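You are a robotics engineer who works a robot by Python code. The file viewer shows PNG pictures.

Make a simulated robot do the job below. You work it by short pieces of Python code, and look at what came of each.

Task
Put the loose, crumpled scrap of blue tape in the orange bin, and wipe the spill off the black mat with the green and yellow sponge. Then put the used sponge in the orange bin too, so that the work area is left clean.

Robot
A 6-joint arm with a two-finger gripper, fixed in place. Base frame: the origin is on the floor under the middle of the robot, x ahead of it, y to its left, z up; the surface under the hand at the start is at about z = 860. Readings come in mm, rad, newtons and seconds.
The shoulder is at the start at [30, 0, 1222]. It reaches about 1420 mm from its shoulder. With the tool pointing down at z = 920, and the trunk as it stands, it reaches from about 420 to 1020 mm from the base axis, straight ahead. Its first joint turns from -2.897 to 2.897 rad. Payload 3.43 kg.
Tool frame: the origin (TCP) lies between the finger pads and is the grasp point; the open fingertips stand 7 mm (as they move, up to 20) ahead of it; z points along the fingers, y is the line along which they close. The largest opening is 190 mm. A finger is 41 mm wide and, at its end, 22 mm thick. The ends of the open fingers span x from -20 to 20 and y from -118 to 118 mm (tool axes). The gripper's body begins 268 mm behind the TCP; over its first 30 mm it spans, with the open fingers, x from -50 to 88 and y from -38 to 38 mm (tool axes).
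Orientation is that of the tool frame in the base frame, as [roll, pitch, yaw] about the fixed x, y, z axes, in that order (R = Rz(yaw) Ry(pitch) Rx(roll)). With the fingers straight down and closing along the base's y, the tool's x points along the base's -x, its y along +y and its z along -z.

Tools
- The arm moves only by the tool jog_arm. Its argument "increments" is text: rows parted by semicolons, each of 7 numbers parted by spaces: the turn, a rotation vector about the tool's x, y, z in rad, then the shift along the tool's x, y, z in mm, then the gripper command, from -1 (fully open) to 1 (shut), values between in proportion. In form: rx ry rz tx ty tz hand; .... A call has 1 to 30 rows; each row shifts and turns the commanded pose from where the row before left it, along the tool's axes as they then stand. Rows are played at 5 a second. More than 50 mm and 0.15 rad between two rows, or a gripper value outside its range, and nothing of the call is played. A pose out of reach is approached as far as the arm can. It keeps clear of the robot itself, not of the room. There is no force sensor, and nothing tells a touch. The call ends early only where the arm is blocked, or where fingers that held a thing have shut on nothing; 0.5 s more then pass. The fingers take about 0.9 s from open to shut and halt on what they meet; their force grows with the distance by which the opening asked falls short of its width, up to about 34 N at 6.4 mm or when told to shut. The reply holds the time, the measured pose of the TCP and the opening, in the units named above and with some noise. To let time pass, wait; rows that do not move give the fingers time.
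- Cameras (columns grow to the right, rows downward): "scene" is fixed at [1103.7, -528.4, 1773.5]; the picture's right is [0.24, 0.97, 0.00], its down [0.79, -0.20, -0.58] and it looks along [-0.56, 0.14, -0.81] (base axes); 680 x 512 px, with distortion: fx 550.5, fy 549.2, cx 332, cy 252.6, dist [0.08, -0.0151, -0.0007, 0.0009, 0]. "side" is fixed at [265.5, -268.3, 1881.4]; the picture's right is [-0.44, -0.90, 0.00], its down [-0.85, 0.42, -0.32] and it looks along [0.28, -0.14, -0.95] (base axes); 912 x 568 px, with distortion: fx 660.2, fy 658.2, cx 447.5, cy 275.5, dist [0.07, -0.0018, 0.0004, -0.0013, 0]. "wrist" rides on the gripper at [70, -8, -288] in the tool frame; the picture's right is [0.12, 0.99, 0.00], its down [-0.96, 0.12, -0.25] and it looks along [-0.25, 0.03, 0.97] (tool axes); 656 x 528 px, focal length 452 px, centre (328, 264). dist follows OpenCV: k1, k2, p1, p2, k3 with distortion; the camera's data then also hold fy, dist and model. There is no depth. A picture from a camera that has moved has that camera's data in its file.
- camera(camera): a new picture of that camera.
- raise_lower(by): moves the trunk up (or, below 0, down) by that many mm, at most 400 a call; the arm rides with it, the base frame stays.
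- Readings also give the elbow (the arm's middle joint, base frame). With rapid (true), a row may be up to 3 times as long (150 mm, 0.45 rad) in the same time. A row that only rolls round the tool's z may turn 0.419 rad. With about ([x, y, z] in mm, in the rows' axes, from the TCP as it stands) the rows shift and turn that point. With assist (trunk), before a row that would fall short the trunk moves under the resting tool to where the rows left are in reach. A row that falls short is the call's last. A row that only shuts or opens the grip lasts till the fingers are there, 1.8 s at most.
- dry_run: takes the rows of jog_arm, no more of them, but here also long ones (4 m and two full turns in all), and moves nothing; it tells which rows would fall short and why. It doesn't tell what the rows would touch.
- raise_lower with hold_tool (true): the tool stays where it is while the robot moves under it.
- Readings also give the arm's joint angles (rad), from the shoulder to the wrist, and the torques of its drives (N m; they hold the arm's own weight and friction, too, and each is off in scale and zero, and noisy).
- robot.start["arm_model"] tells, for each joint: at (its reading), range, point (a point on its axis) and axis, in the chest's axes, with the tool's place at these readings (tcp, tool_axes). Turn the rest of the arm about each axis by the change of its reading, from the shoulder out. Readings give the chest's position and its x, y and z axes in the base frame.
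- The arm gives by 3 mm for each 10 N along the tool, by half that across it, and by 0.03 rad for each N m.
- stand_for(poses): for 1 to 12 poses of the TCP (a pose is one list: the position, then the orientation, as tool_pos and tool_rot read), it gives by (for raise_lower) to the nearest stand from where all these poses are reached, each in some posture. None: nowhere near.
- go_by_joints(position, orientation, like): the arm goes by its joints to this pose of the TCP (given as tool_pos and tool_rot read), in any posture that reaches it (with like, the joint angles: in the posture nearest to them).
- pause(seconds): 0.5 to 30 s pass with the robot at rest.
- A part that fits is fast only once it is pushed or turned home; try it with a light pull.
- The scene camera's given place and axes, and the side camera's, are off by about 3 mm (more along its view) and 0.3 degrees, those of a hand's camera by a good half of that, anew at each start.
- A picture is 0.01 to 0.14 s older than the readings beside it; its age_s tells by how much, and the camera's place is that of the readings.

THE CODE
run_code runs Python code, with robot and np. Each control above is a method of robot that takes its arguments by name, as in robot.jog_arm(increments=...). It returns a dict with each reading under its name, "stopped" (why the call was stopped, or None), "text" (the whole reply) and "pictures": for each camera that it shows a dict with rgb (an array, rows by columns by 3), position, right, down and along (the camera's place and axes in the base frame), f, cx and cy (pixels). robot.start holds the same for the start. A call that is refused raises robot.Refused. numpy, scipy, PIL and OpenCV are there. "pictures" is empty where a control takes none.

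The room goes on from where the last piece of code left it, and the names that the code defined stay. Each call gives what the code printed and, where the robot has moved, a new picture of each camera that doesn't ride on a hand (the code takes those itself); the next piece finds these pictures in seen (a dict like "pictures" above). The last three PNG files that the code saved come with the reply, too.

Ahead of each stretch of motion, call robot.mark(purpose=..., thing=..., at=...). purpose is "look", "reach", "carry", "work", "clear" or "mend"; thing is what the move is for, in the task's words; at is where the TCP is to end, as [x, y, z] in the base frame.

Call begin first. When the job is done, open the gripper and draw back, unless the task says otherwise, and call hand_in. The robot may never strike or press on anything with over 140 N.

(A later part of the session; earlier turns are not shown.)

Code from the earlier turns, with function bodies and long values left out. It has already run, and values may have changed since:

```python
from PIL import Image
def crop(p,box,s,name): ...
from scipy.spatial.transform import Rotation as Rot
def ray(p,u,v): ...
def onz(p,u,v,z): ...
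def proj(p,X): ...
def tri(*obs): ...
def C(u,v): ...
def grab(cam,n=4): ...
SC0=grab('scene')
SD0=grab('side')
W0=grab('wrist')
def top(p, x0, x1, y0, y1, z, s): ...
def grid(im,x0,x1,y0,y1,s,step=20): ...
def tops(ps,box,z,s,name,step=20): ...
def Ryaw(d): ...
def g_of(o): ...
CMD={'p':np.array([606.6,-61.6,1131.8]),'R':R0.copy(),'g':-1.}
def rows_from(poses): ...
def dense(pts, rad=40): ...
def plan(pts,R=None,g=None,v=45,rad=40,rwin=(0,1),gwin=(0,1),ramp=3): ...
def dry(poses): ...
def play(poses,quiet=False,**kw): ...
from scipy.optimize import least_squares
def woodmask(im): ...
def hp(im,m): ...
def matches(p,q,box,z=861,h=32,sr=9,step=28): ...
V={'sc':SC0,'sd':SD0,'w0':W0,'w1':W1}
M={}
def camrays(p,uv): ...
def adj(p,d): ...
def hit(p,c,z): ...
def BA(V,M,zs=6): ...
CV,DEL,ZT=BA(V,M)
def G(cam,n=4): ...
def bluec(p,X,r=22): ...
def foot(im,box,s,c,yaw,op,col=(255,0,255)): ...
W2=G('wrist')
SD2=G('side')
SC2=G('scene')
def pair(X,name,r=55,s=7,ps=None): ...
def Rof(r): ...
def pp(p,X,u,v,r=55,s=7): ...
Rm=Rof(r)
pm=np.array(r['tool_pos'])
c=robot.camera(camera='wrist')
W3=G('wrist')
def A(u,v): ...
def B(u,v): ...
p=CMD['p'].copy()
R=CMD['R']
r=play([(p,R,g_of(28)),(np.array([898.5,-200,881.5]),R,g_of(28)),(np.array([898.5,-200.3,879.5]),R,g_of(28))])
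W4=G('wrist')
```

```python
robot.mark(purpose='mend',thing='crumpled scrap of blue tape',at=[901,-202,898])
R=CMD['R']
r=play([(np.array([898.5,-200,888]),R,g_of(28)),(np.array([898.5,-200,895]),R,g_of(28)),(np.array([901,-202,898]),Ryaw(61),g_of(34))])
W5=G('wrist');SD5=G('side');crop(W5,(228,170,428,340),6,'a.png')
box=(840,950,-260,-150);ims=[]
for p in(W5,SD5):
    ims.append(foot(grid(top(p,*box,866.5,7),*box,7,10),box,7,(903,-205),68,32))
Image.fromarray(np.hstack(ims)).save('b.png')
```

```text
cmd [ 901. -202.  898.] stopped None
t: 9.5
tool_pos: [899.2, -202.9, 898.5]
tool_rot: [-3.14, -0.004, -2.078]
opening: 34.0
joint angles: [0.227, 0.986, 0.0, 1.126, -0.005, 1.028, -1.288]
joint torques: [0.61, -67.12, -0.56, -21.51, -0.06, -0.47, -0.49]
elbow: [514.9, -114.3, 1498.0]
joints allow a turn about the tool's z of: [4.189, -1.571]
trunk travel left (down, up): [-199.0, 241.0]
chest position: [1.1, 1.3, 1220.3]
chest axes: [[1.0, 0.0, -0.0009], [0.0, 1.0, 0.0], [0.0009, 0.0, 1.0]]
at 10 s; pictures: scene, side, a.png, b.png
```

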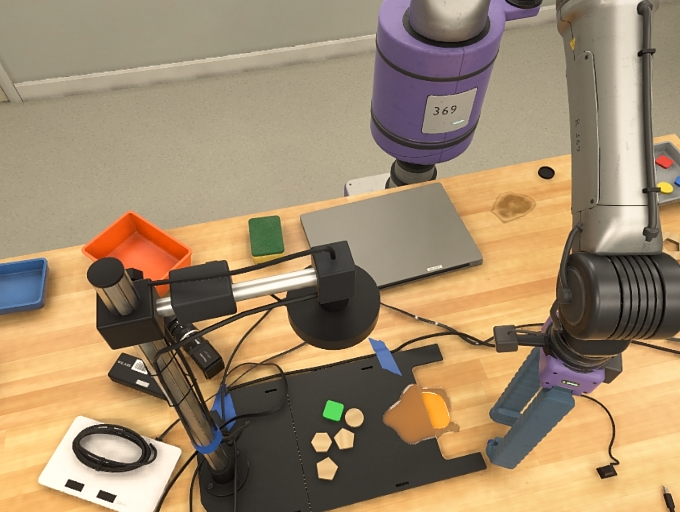

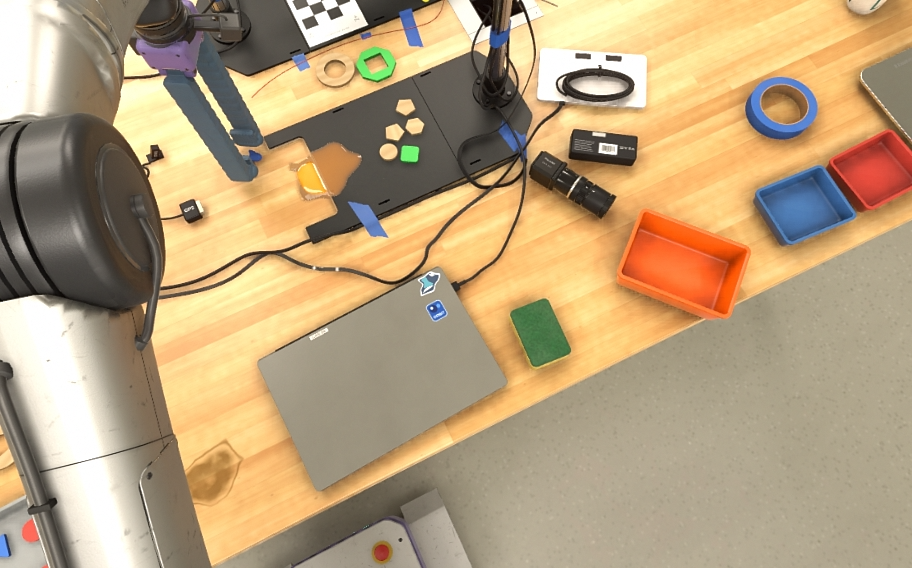

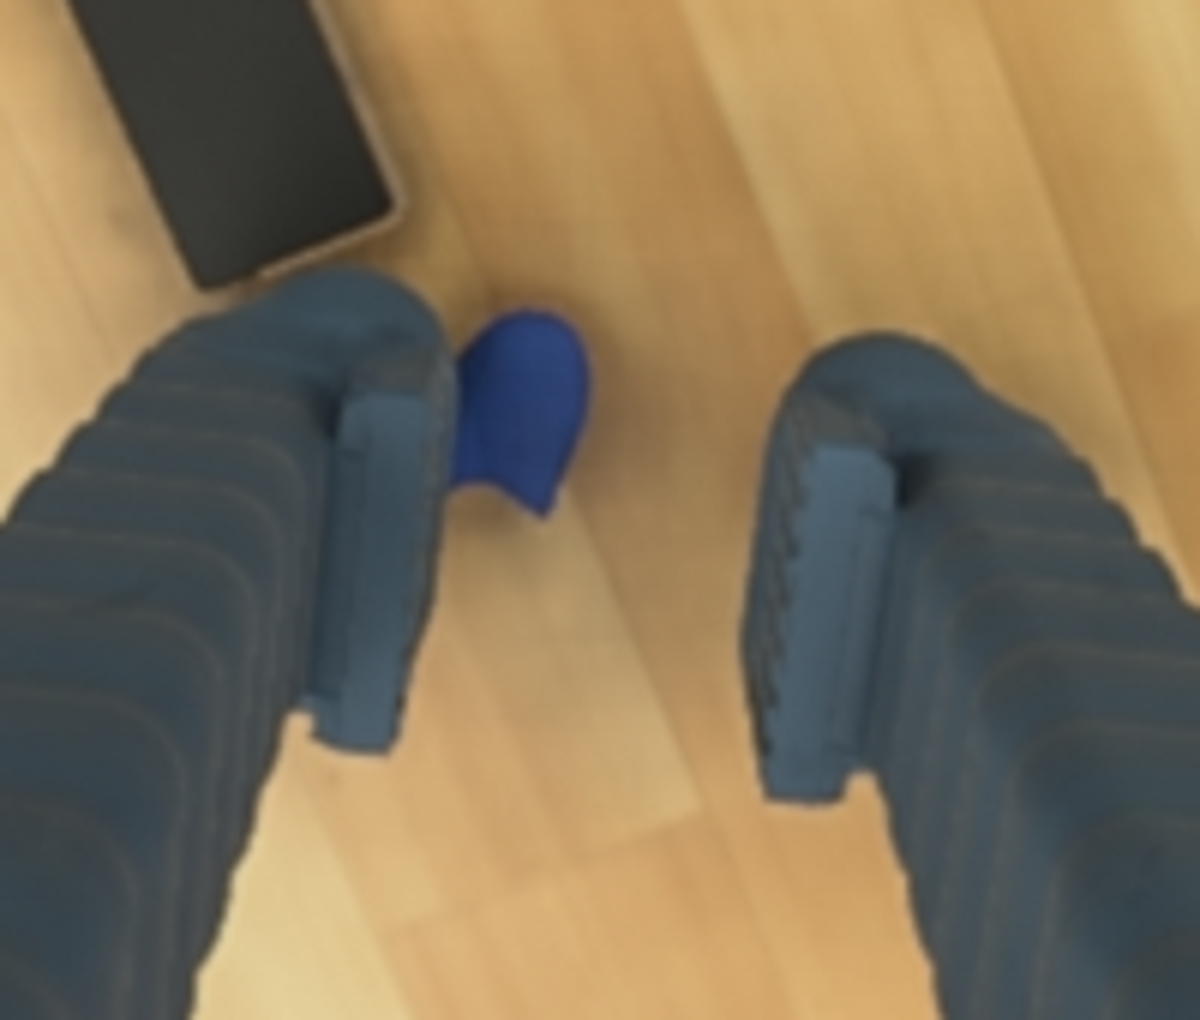

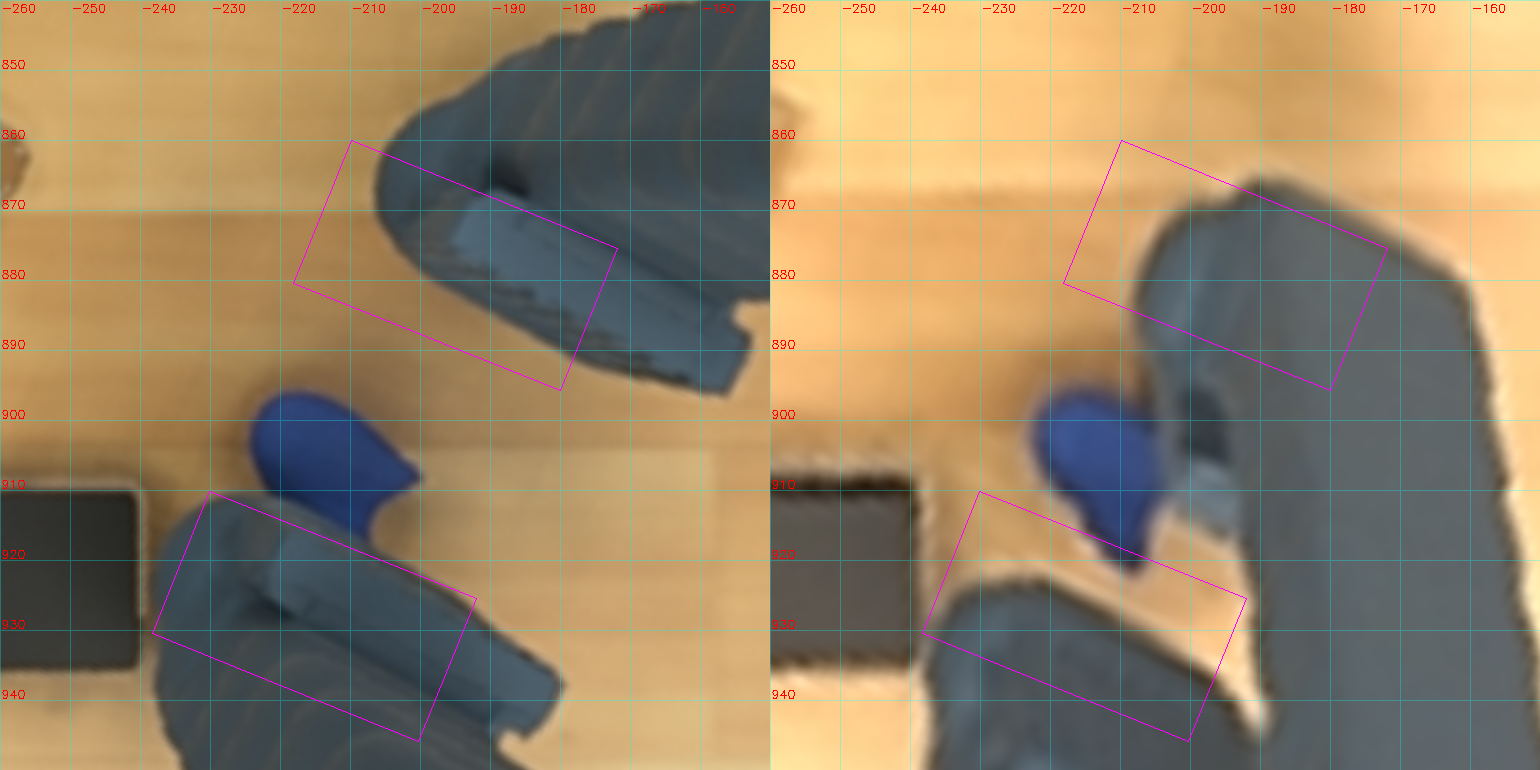

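```python
robot.mark(purpose='mend',thing='crumpled scrap of blue tape',at=[909.8,-208,880])
R=Ryaw(74);g=g_of(34)
r=play([(np.array([905.5,-205,897]),Ryaw(68),g),(np.array([909.8,-207.8,894]),R,g),(np.array([909.8,-207.8,887]),R,g),(np.array([909.8,-207.8,882]),R,g),(np.array([909.8,-207.8,879]),R,g)])
W6=G('wrist');crop(W6,(228,170,428,340),6,'a.png');pair([908,-208,870],'b.png');print(W6['position'],W5['position'])
```

```text
cmd [ 909.8 -207.8  879. ] stopped None
t: 10.8
tool_pos: [909.6, -207.0, 878.5]
tool_rot: [3.141, 0.0, -1.85]
opening: 34.0
joint angles: [0.232, 1.023, 0.0, 1.087, 0.0, 1.03, -1.525]
joint torques: [0.27, -66.87, -0.45, -20.82, -0.1, -0.19, -0.45]
elbow: [527.2, -118.4, 1479.3]
joints allow a turn about the tool's z of: [4.538, -1.396]
trunk travel left (down, up): [-199.0, 241.0]
chest position: [1.2, 1.2, 1220.3]
chest axes: [[1.0, 0.0, -0.001], [0.0, 1.0, 0.0001], [0.001, -0.0001, 1.0]]
[ 897.13731142 -276.47481137 1166.73298689] [ 873.43514421 -265.1816658  1185.73064863]
at 11 s; pictures: scene, side, a.png, b.png
```

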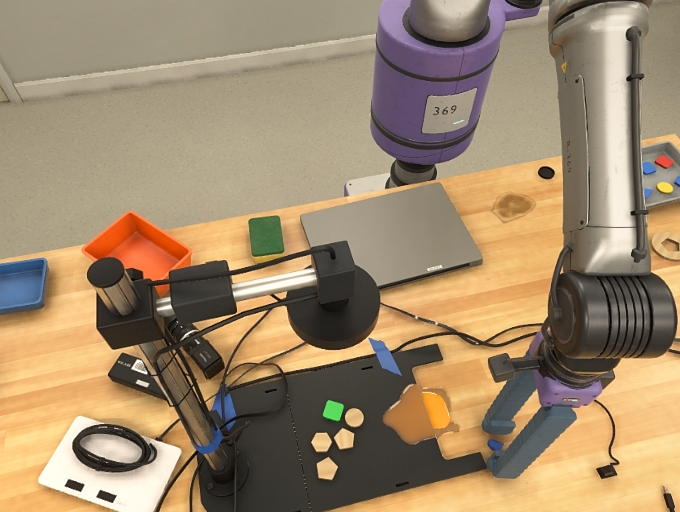

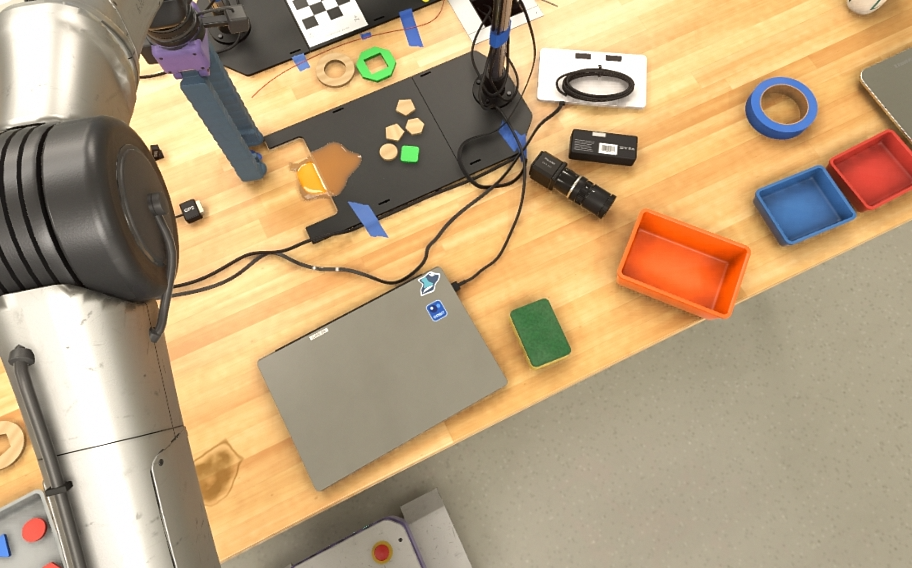

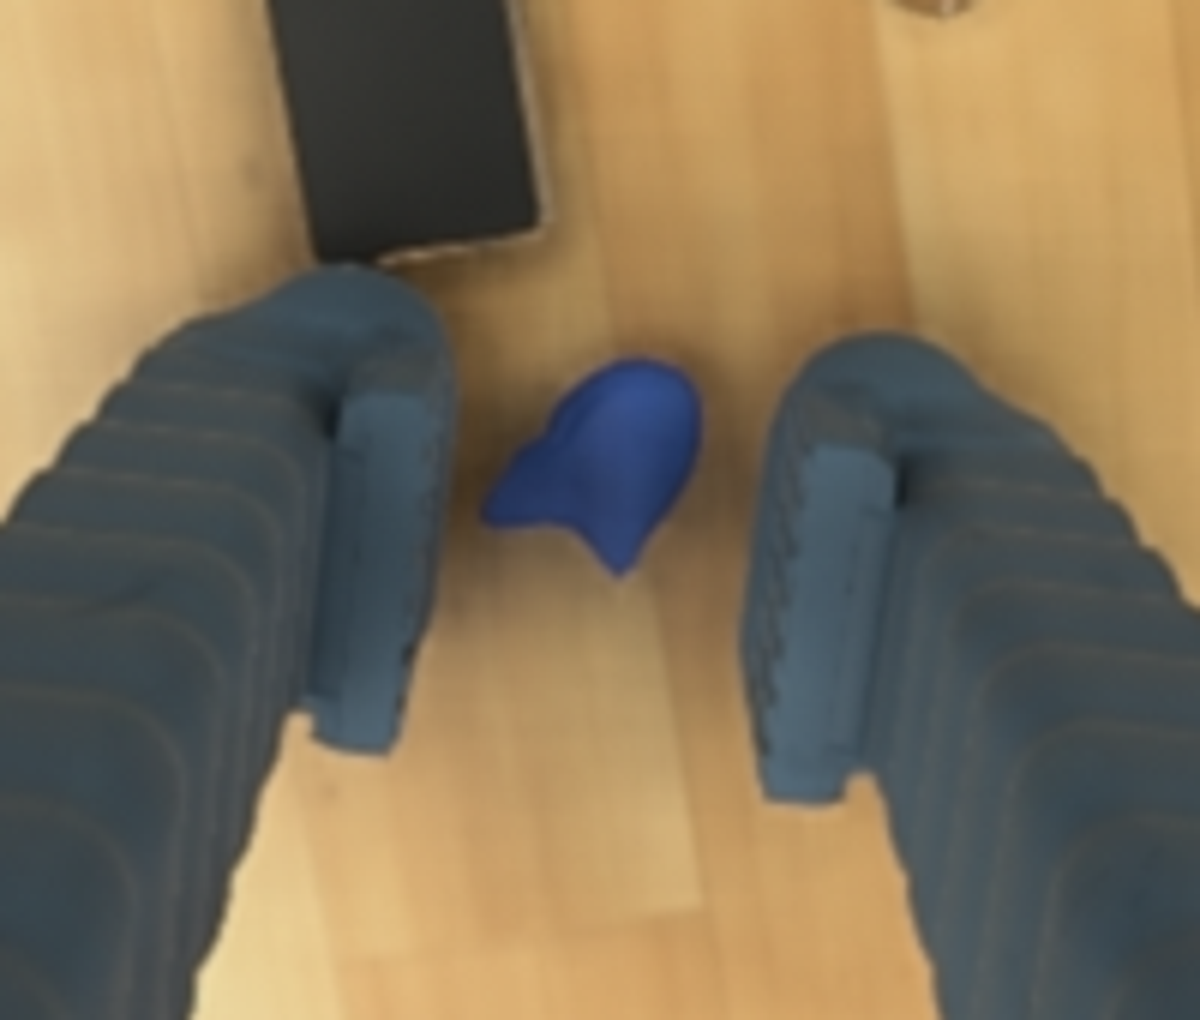

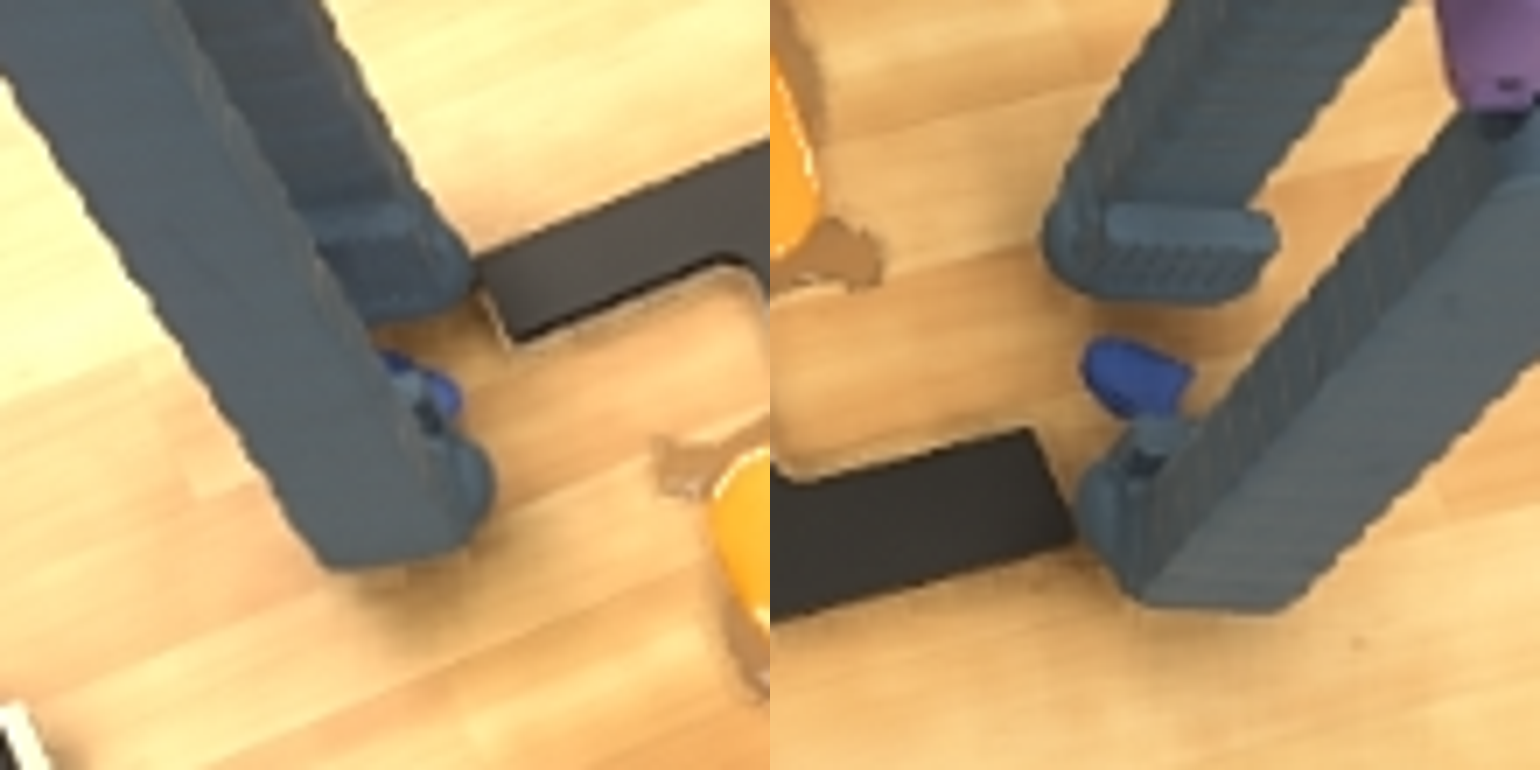

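```python
Rm=Rof(r);pm=np.array(r['tool_pos']);X=[908,-208,870]
for z in(856,860,864,868,872):
    print(z,[ (Rm.T@(onz(SD2,*pp(SD2,X,*a),z)-pm)).round(1) for a in[(400,319),(390,566)]],[(Rm.T@(onz(SC2,*pp(SC2,X,a[0]-770,a[1]),z)-pm)).round(1) for a in[(1160,302),(1210,610)]],
      [(Rm.T@(onz(W6,228+(u+.5)/6-.5,170+(v+.5)/6-.5,z)-pm)).round(1) for u,v in[(449,470),(756,500)]])
W2r,W6r=adj(W2,-DEL['wrist']),adj(W6,-DEL['wrist'])
V['w2']=W2r;V['w6']=W6r
box=(640,1150,-450,100)
for a in('w2','w6'):
    for b in('sc','sd','w0','w1'): M[a,b]=matches(V[a],V[b],box)
CV,DEL,ZT=BA(V,M)
```

```text
856 [array([  2.4, -26. ,  22.5]), array([-6. , 41.1, 22.5])] [array([-5.5, 24.5, 22.5]), array([ -6.3, -42.9,  22.5])] [array([  0.7, -16.7,  22.5]), array([ 1.5, 19.5, 22.5])]
860 [array([  3.3, -23.6,  18.5]), array([-5.1, 43.3, 18.5])] [array([-4.4, 23.2, 18.5]), array([ -5.1, -43.9,  18.5])] [array([  1.6, -16.6,  18.5]), array([ 2.4, 19.2, 18.5])]
864 [array([  4.2, -21.1,  14.5]), array([-4.1, 45.5, 14.5])] [array([-3.2, 21.9, 14.5]), array([ -4. , -44.9,  14.5])] [array([  2.5, -16.4,  14.5]), array([ 3.3, 18.9, 14.5])]
868 [array([  5.1, -18.6,  10.5]), array([-3.2, 47.7, 10.5])] [array([-2.1, 20.6, 10.5]), array([ -2.9, -45.9,  10.5])] [array([  3.4, -16.3,  10.5]), array([ 4.2, 18.5, 10.5])]
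872 [array([  6. , -16.2,   6.5]), array([-2.2, 49.9,  6.5])] [array([-0.9, 19.3,  6.5]), array([ -1.7, -46.9,   6.5])] [array([  4.3, -16.2,   6.5]), array([ 5.1, 18.2,  6.5])]
z 861.8811830908596 +- 1.5721126370860017 rms 0.31025307607350255
[ 0.3 -0.2  0.5 -0.1 -0.2 -0.2 -0.1  0.5  0.3  0.6 -0.3 -0.9 -0.   0.3
  0.4 -0.3 -0.3  0.4 -0.1  0.4  0.2 -0.1 -0.5  0.1 -0.1  0.2 -1.1  1.2
  1.4  0.1 -0.5 -1.5  0.6 -1.7 -0.7 -0.7 -0.   1.   0.5  0.5 -0.3  0.6
  0.6]
at 11 s; pictures: none, as the robot has not moved
```

```python
robot.mark(purpose='mend',thing='crumpled scrap of blue tape',at=[909.5,-208,877])
R=CMD['R'];p=np.array([909.3,-208,876.8])
r=play([(p,R,g_of(30)),(p,R,g_of(24)),(p,R,g_of(17)),(p,R,g_of(4))])
W7=G('wrist');crop(W7,(228,170,428,340),5,'a.png');print(W7['position'])
```

```text
cmd [ 909.3 -208.   876.8] stopped None
t: 12.3
tool_pos: [909.3, -208.4, 886.1]
tool_rot: [-3.139, -0.002, -1.847]
opening: 0.1
joint angles: [0.232, 1.021, 0.0, 1.082, -0.002, 1.038, -1.525]
joint torques: [-0.25, -50.47, -0.51, -12.76, -0.05, -0.91, -0.44]
elbow: [526.7, -118.8, 1482.6]
joints allow a turn about the tool's z of: [4.538, -1.396]
trunk travel left (down, up): [-199.0, 241.0]
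chest position: [0.6, -0.3, 1220.3]
chest axes: [[1.0, 0.0, 0.0], [0.0, 1.0, -0.0002], [0.0, 0.0002, 1.0]]
[ 897.71536704 -275.67785545 1171.77961964]
at 12 s; pictures: scene, side, a.png
```

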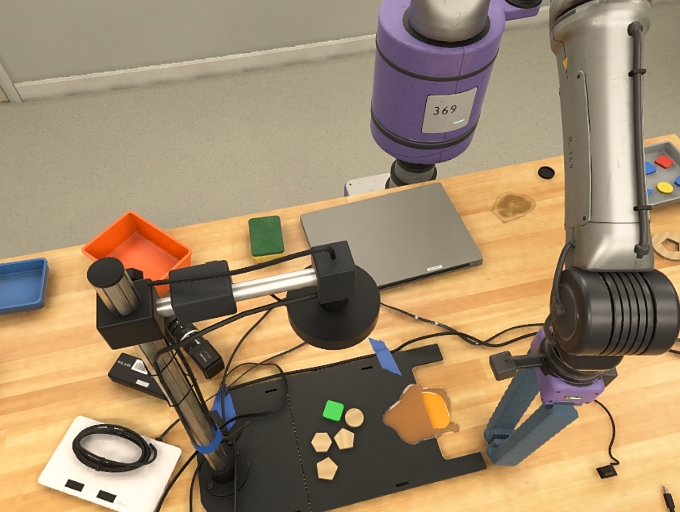

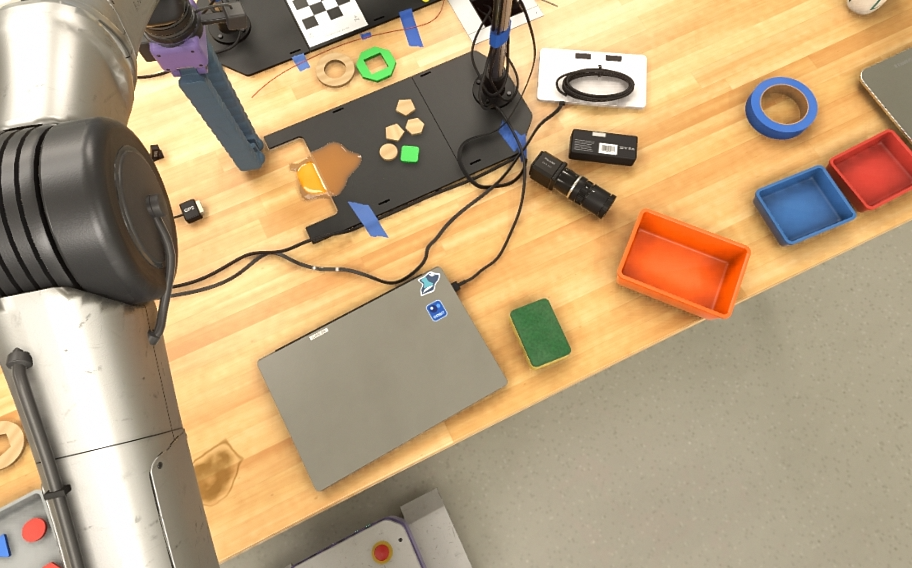

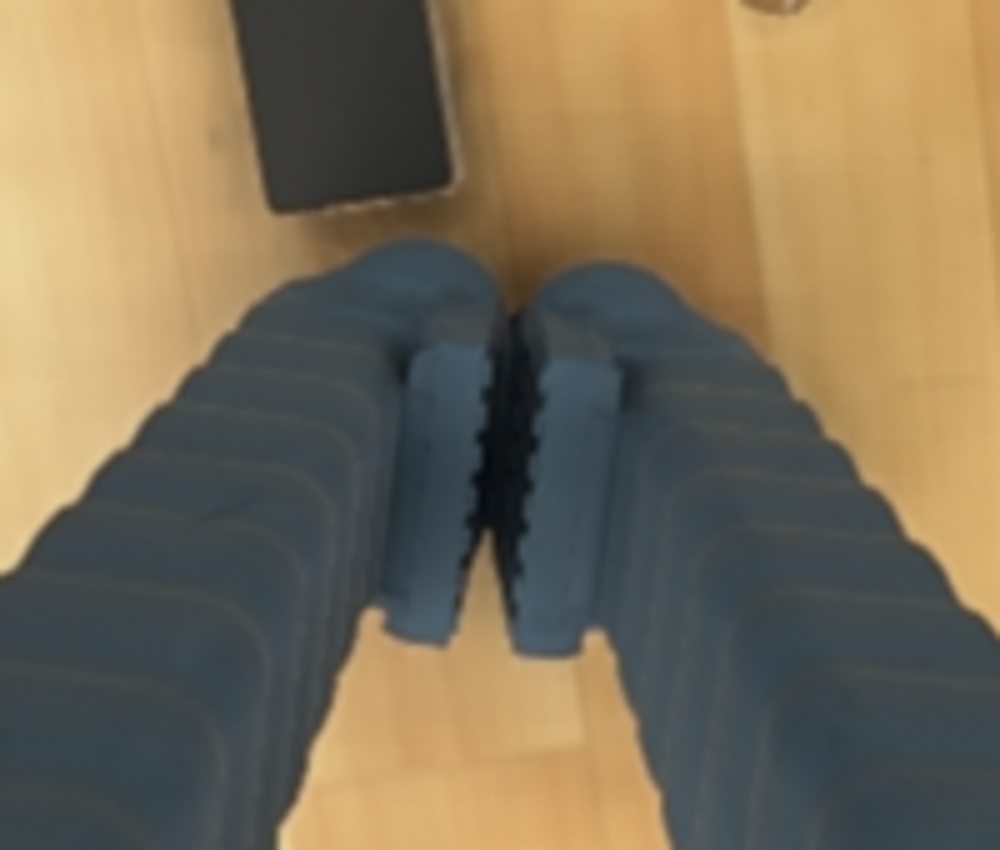

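```python
SD7=G('side');SC7=G('scene')
robot.mark(purpose='mend',thing='crumpled scrap of blue tape',at=[909.3,-208,905])
R=CMD['R'];g=CMD['g']
r=play([(np.array([909.3,-208,885]),R,g),(np.array([909.3,-208,896]),R,g),(np.array([909.3,-208,905]),R,g)])
W8=G('wrist');SD8=G('side');SC8=G('scene');print(W8['position'])
pair([908,-208,875],'b.png',r=35,s=11,ps=(SD8,SC8))
a=Image.fromarray(W0['rgb']).crop((440,230,560,350)).resize((720,720),Image.BICUBIC)
b=Image.fromarray(W8['rgb']).crop((268,190,388,310)).resize((720,720),Image.BICUBIC)
gam=lambda im:(255*(np.array(im)/255.)**.55).astype(np.uint8)
Image.fromarray(np.hstack([gam(a),gam(b)])).save('a.png')
ims=[gam(Image.fromarray(p['rgb']).crop((u-32,v-32,u+32,v+32)).resize((640,640),Image.BICUBIC)) for p,u,v in[(SC0,490,185),(SC0,618,160),(SD0,243,262),(SD0,58,338)]]
Image.fromarray(np.vstack([np.hstack(ims[:2]),np.hstack(ims[2:])])).save('c.png')
```

```text
cmd [ 909.3 -208.   905. ] stopped stopped in row 3: the held thing left the tool; the commanded pose is now the measured one
t: 13.2
tool_pos: [908.4, -207.5, 904.1]
tool_rot: [3.138, -0.002, -1.848]
opening: 4.2
joint angles: [0.232, 1.004, 0.0, 1.075, -0.002, 1.065, -1.527]
joint torques: [0.71, -67.35, -0.58, -22.44, -0.02, -0.3, -0.49]
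elbow: [521.4, -115.3, 1490.3]
joints allow a turn about the tool's z of: [4.538, -1.396]
trunk travel left (down, up): [-199.0, 241.0]
chest position: [1.4, -0.1, 1220.5]
chest axes: [[1.0, 0.0, -0.0013], [0.0, 1.0, 0.0001], [0.0013, -0.0001, 1.0]]
stopped in row 3: the held thing left the tool; the commanded pose is now the measured one
[ 898.31877605 -275.67878067 1189.88126704]
at 13 s; pictures: scene, side, b.png, a.png, c.png
```

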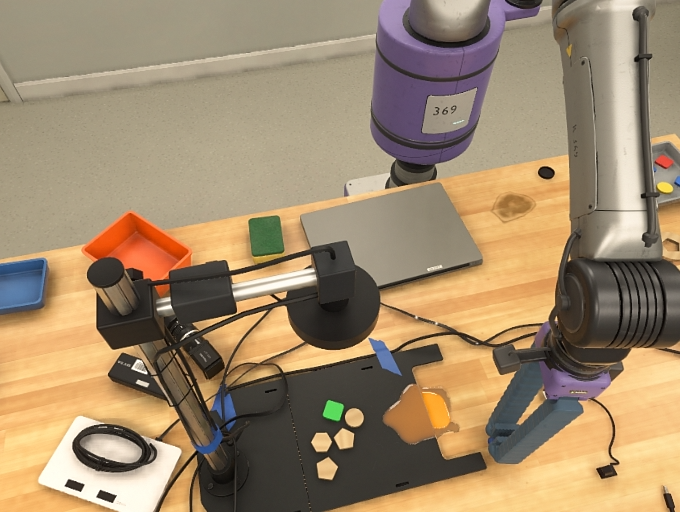

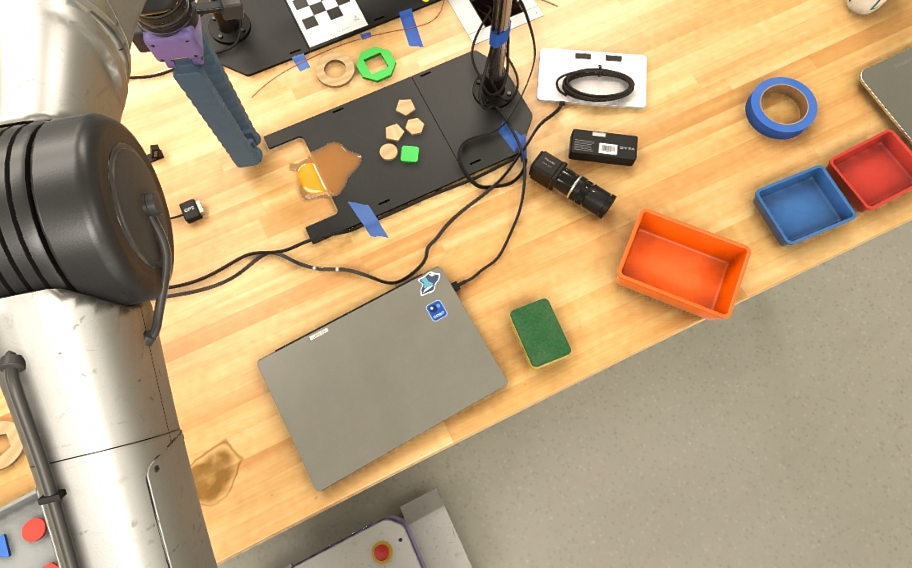

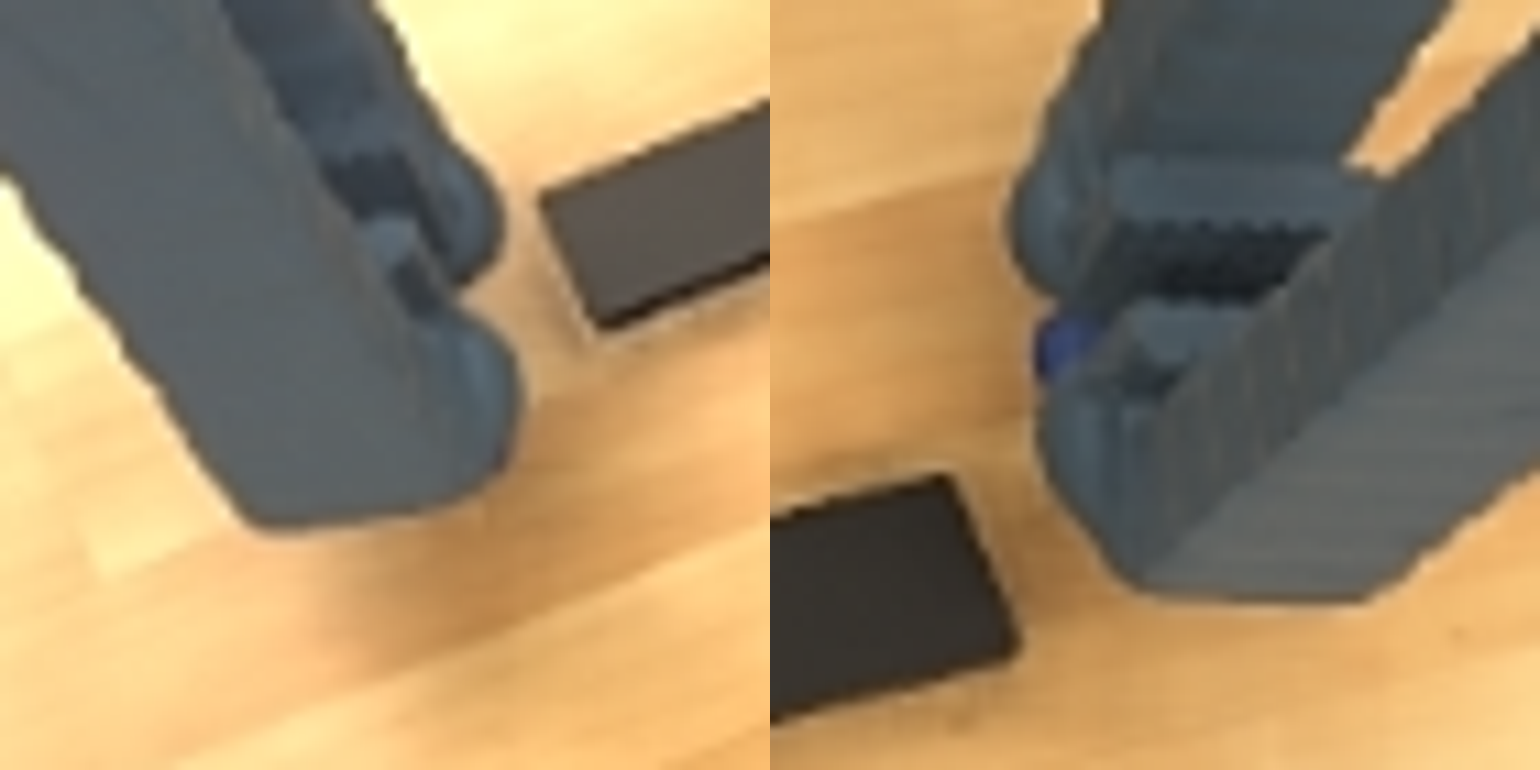

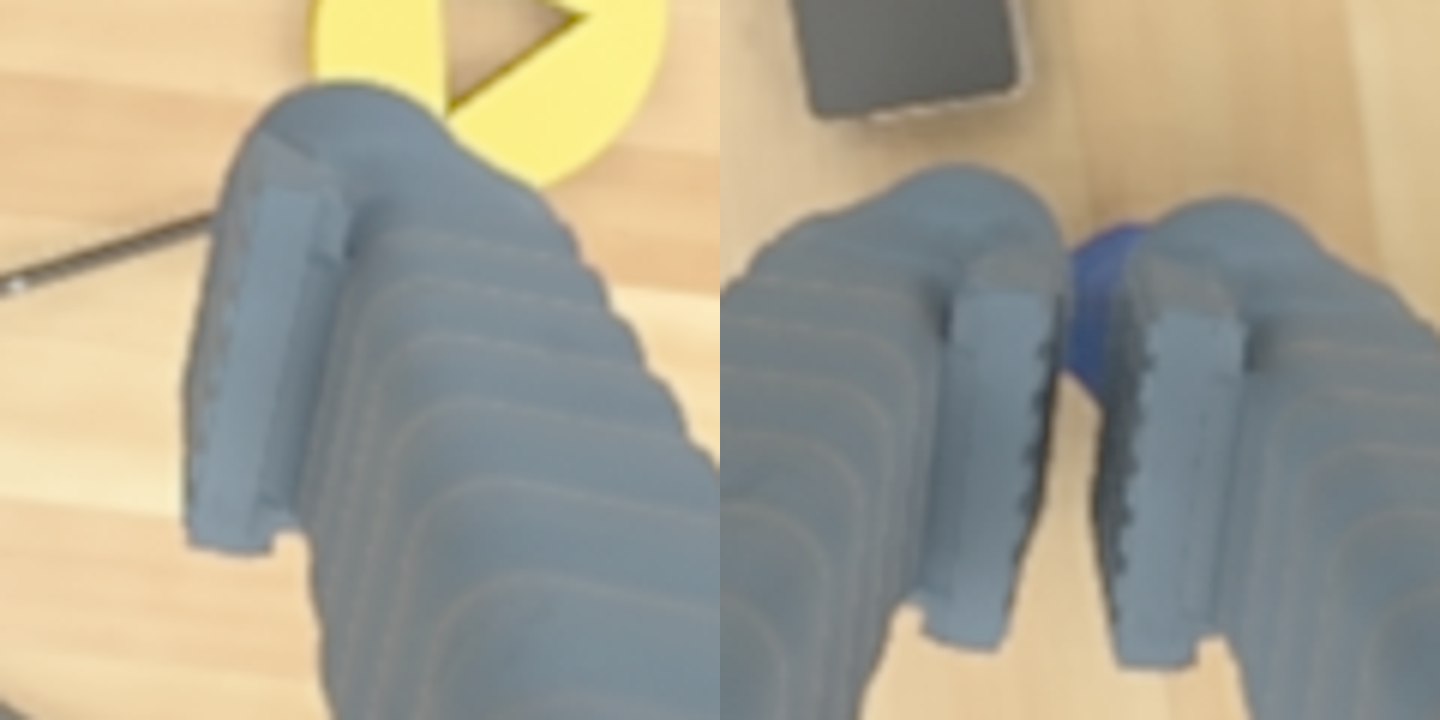

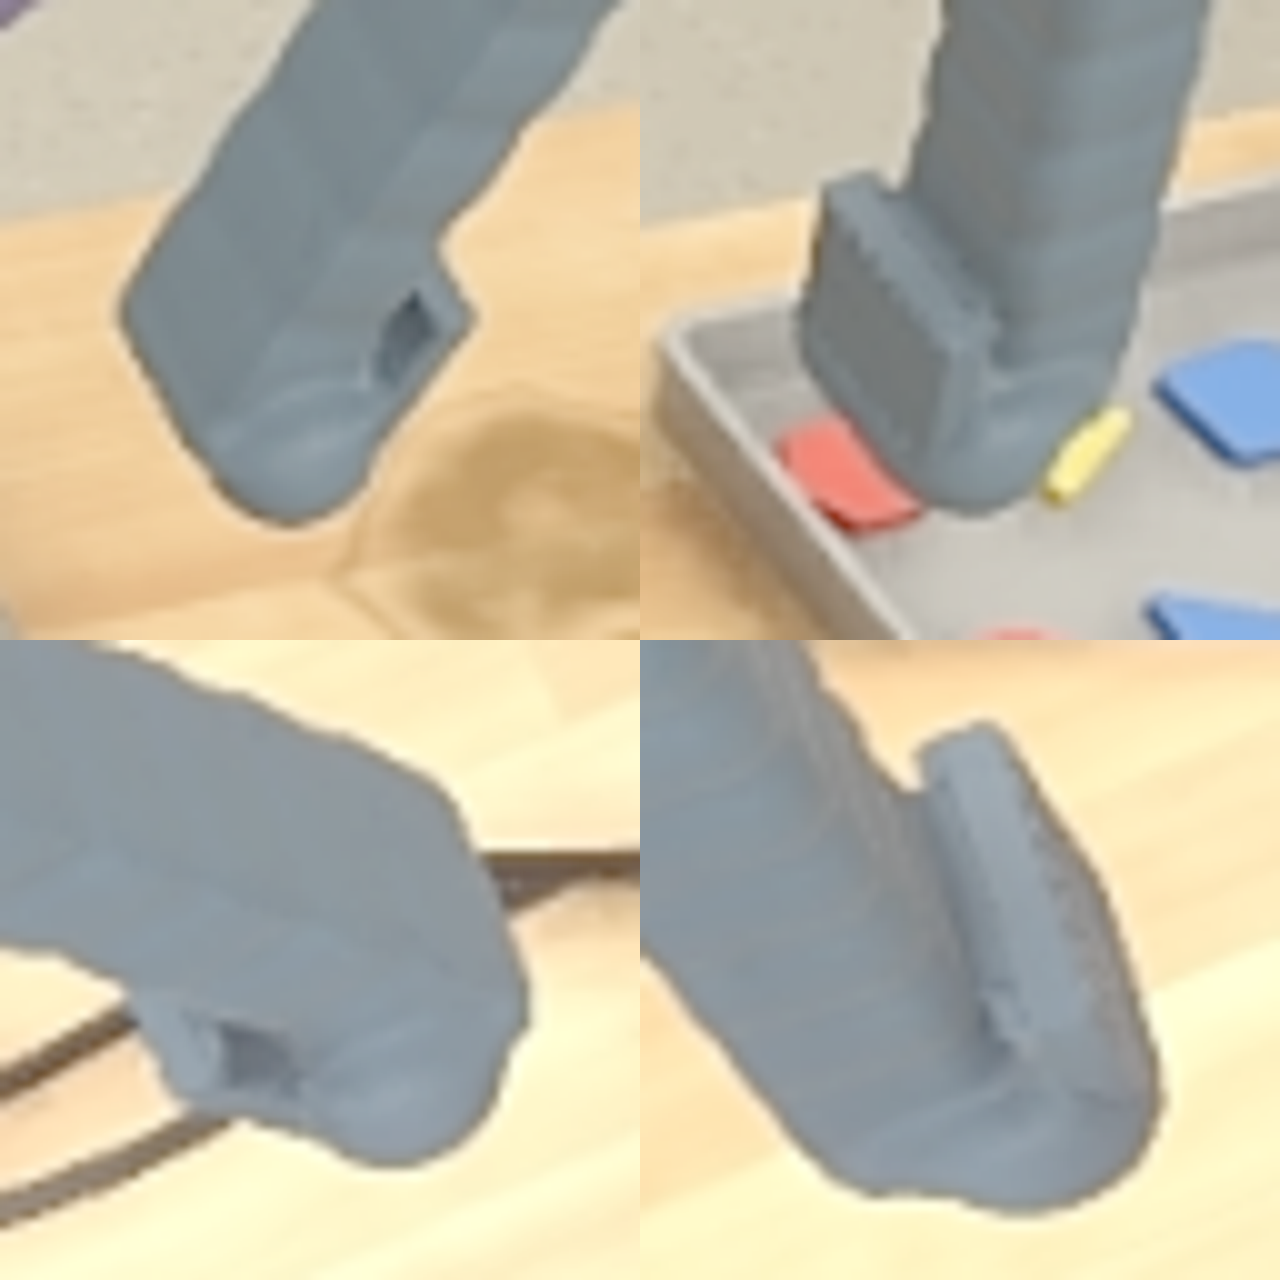

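```python
def camtool(n=12):
    P=[];Rs=[]
    for i in range(n):
        p=robot.camera(camera='wrist')['pictures']['wrist'];P.append(p['position']);Rs.append(np.stack([p['right'],p['down'],p['along']],1))
    return np.array(P),np.mean(Rs,0)
P,Rc=camtool();print(P.mean(0),P.std(0))
CMD['p']=np.array([908.8,-207.8,904.0])
robot.mark(purpose='mend',thing='crumpled scrap of blue tape',at=[909,-208,904])
r=play([(CMD['p'],CMD['R'],g_of(32))])
P,Rc=camtool();print(P.mean(0),P.std(0))
W9=G('wrist');SD9=G('side');SC9=G('scene')
crop(W9,(258,180,398,320),7,'a.png')
pair([908,-208,875],'c.png',r=35,s=11,ps=(SD9,SC9))
box=(860,960,-260,-160);ims=[]
for p in(W9,SC9):
    ims.append(grid(top(p,*box,866.5,7),*box,7,10))
Image.fromarray(np.hstack(ims)).save('b.png')
```

```text
[ 898.6 -276.  1189.1] [2.27373675e-13 0.00000000e+00 2.27373675e-13]
cmd [ 908.8 -207.8  904. ] stopped None
t: 13.7
tool_pos: [908.3, -207.3, 904.2]
tool_rot: [3.138, -0.002, -1.848]
opening: 32.2
joint angles: [0.232, 1.004, 0.0, 1.073, -0.002, 1.066, -1.525]
joint torques: [0.42, -68.27, -0.38, -22.7, -0.14, -0.3, -0.46]
elbow: [521.4, -115.3, 1490.3]
joints allow a turn about the tool's z of: [4.538, -1.396]
trunk travel left (down, up): [-199.0, 241.0]
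chest position: [1.3, 0.0, 1220.6]
chest axes: [[1.0, 0.0, -0.0012], [0.0, 1.0, 0.0], [0.0012, 0.0, 1.0]]
[ 898.9 -275.8 1189.2] [2.27373675e-13 5.68434189e-14 2.27373675e-13]
at 14 s; pictures: scene, side, a.png, c.png, b.png
```

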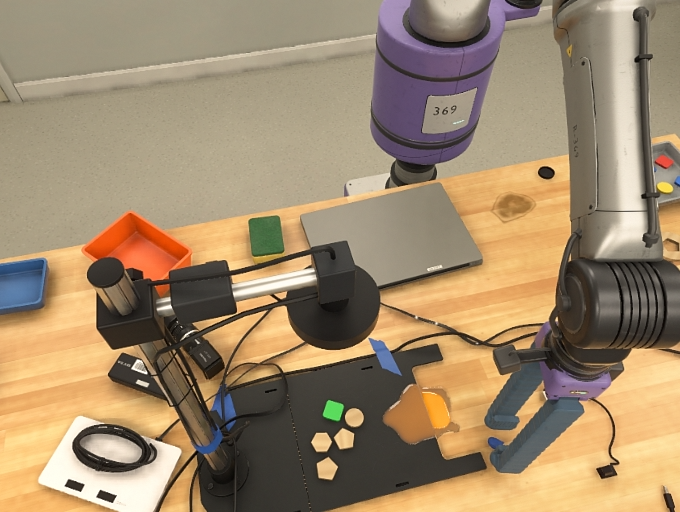

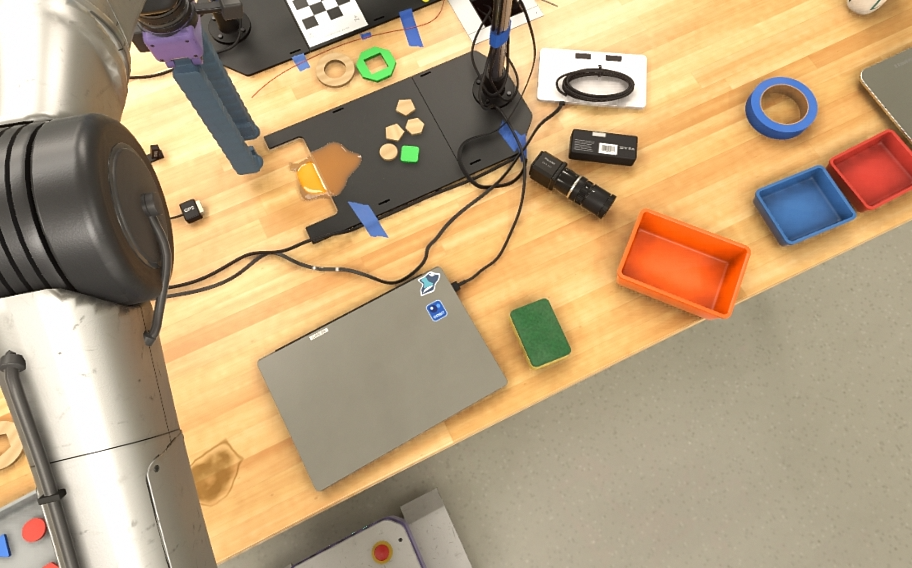

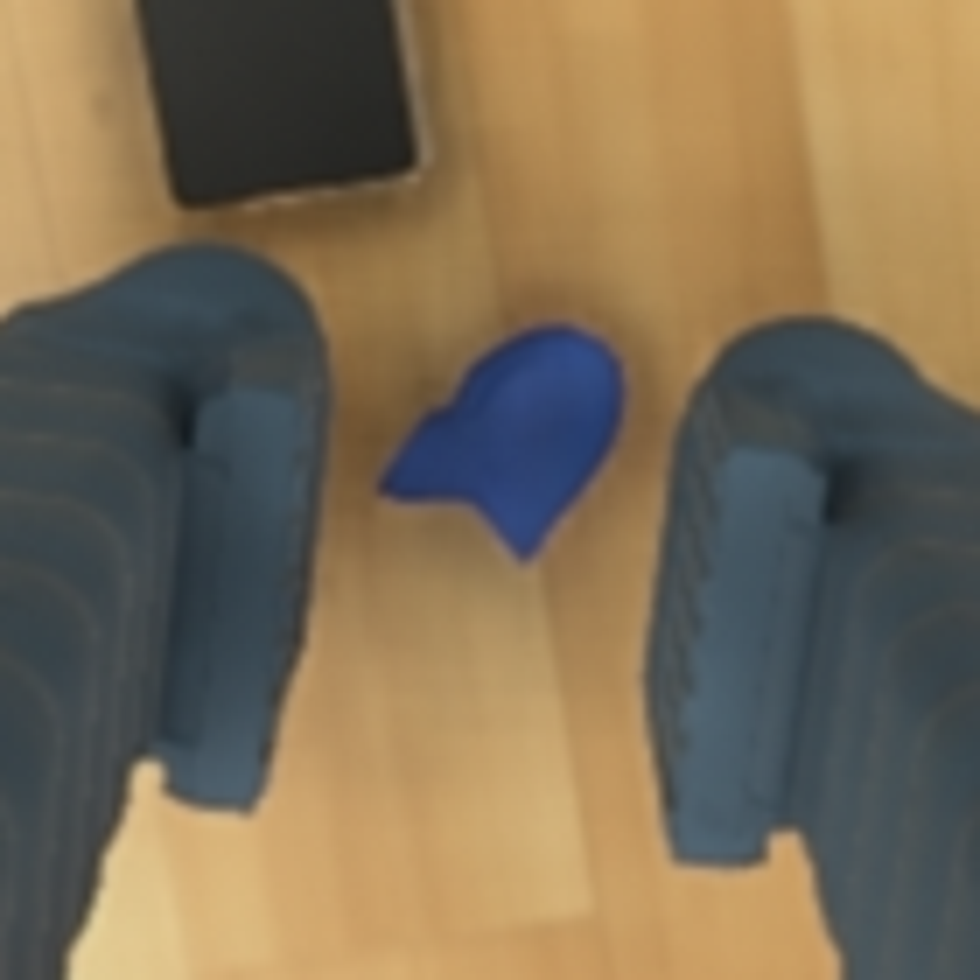

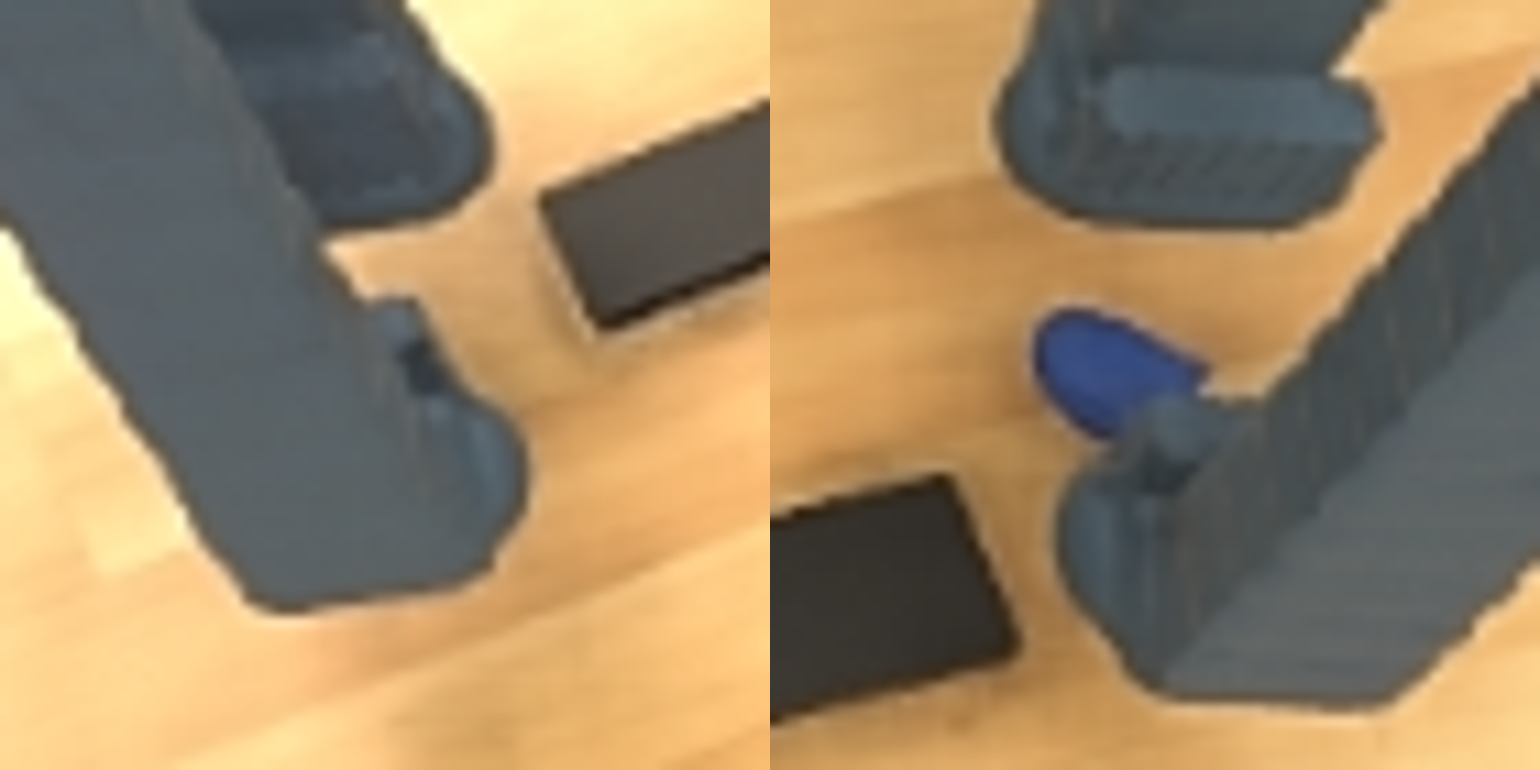

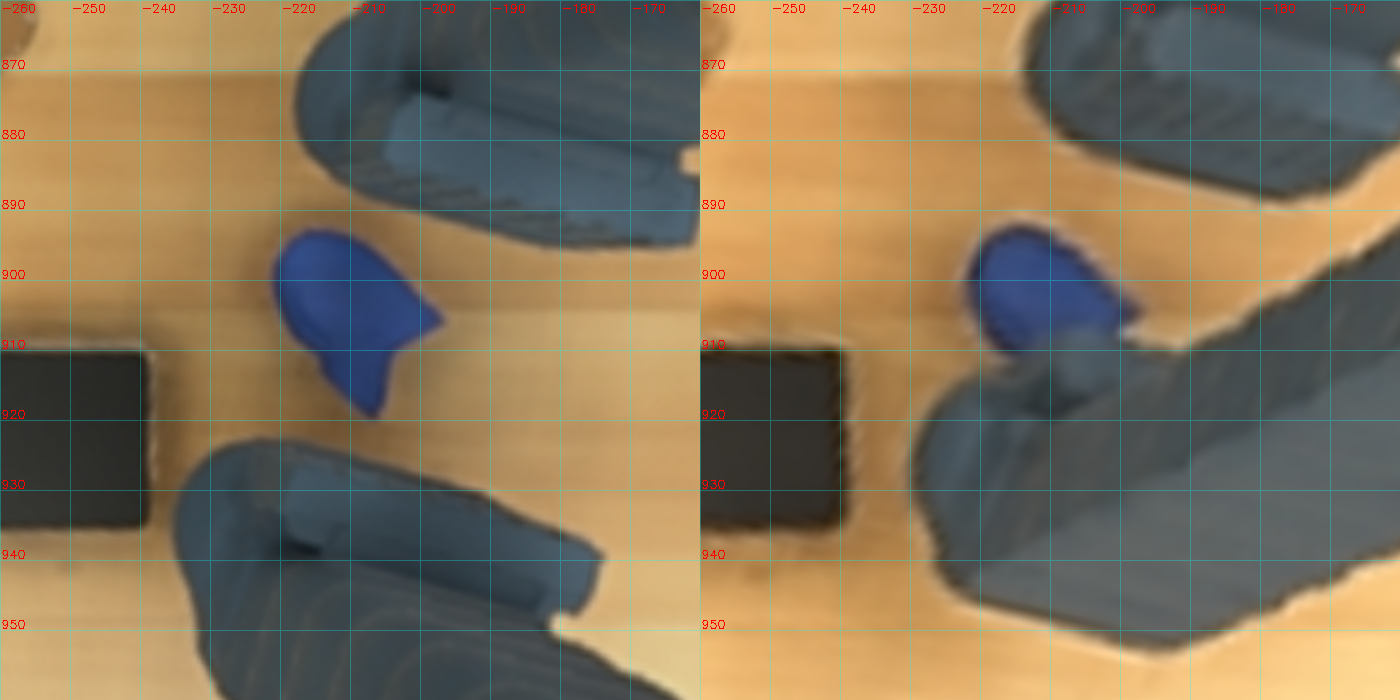

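```python
from scipy.ndimage import map_coordinates
def edge_pts(p,c,R,angs):
    # radial search for the finger/wood edge round the projected centre
    uv=proj(p,c)[0];rp=R*p['f']/((c-p['position'])@p['along']);im=p['rgb'][...,0].astype(float);out=[]
    for a in np.radians(angs):
        t=np.arange(rp*.5,rp*1.6,.05);d=np.array([np.cos(a),np.sin(a)])
        val=map_coordinates(im,[uv[1]+t*d[1],uv[0]+t*d[0]],order=1)
        lo=np.median(val[:15]);hi=np.median(val[-15:])
        if hi-lo<50: continue
        k=np.argmax(val>(lo+hi)/2);out.append(uv+t[k]*d)
    return out
Rm=Rof(r);pm=np.array(r['tool_pos'])
vis=[]
for sg,obs in[(1,[(W9,range(170,330,10)),(SC9,range(100,220,10)),(SD9,range(-70,50,10))]),(-1,[(W9,range(230,370,10)),(SC9,range(130,240,10)),(SD9,range(-40,80,10))])]:
    c=pm+Rm@np.array([14,sg*27,5.]);R_=11
    for it in range(3):
        E=[(p,edge_pts(p,c,R_,list(a))) for p,a in obs];rays=[ray(p,*e) for p,es in E for e in es]
        s=least_squares(lambda x:[np.linalg.norm(np.cross(x[:3]-o,d))-x[3] for o,d in rays],np.r_[c,R_],loss='soft_l1',f_scale=.3);c,R_=s.x[:3],s.x[3]
    print(sg,c.round(1),'R',R_.round(1),'tool',(Rm.T@(c-pm)).round(1),'rms',np.std(s.fun).round(2),[len(e) for p,e in E])
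print('table',ZT)
# scrap tips in the first pose
X=[896,-206,868]
for z in(862,866,870,874):
    box=(878,918,-224,-184)
    vis.append(np.hstack([grid(top(CV[k],*box,z,8),*box,8,10) for k in('sc','sd','w0','w1','w2')]))
Image.fromarray(np.vstack(vis)).save('a.png')
```

```text
1 [ 876.7 -211.1  898.2] R 12.8 tool [12.3 29.3  6.1] rms 0.37 [13, 12, 12]
-1 [ 932.1 -227.6  897.1] R 11.9 tool [ 13.  -28.5   7. ] rms 0.28 [9, 11, 12]
table 861.8811830908596
at 14 s; pictures: a.png
```

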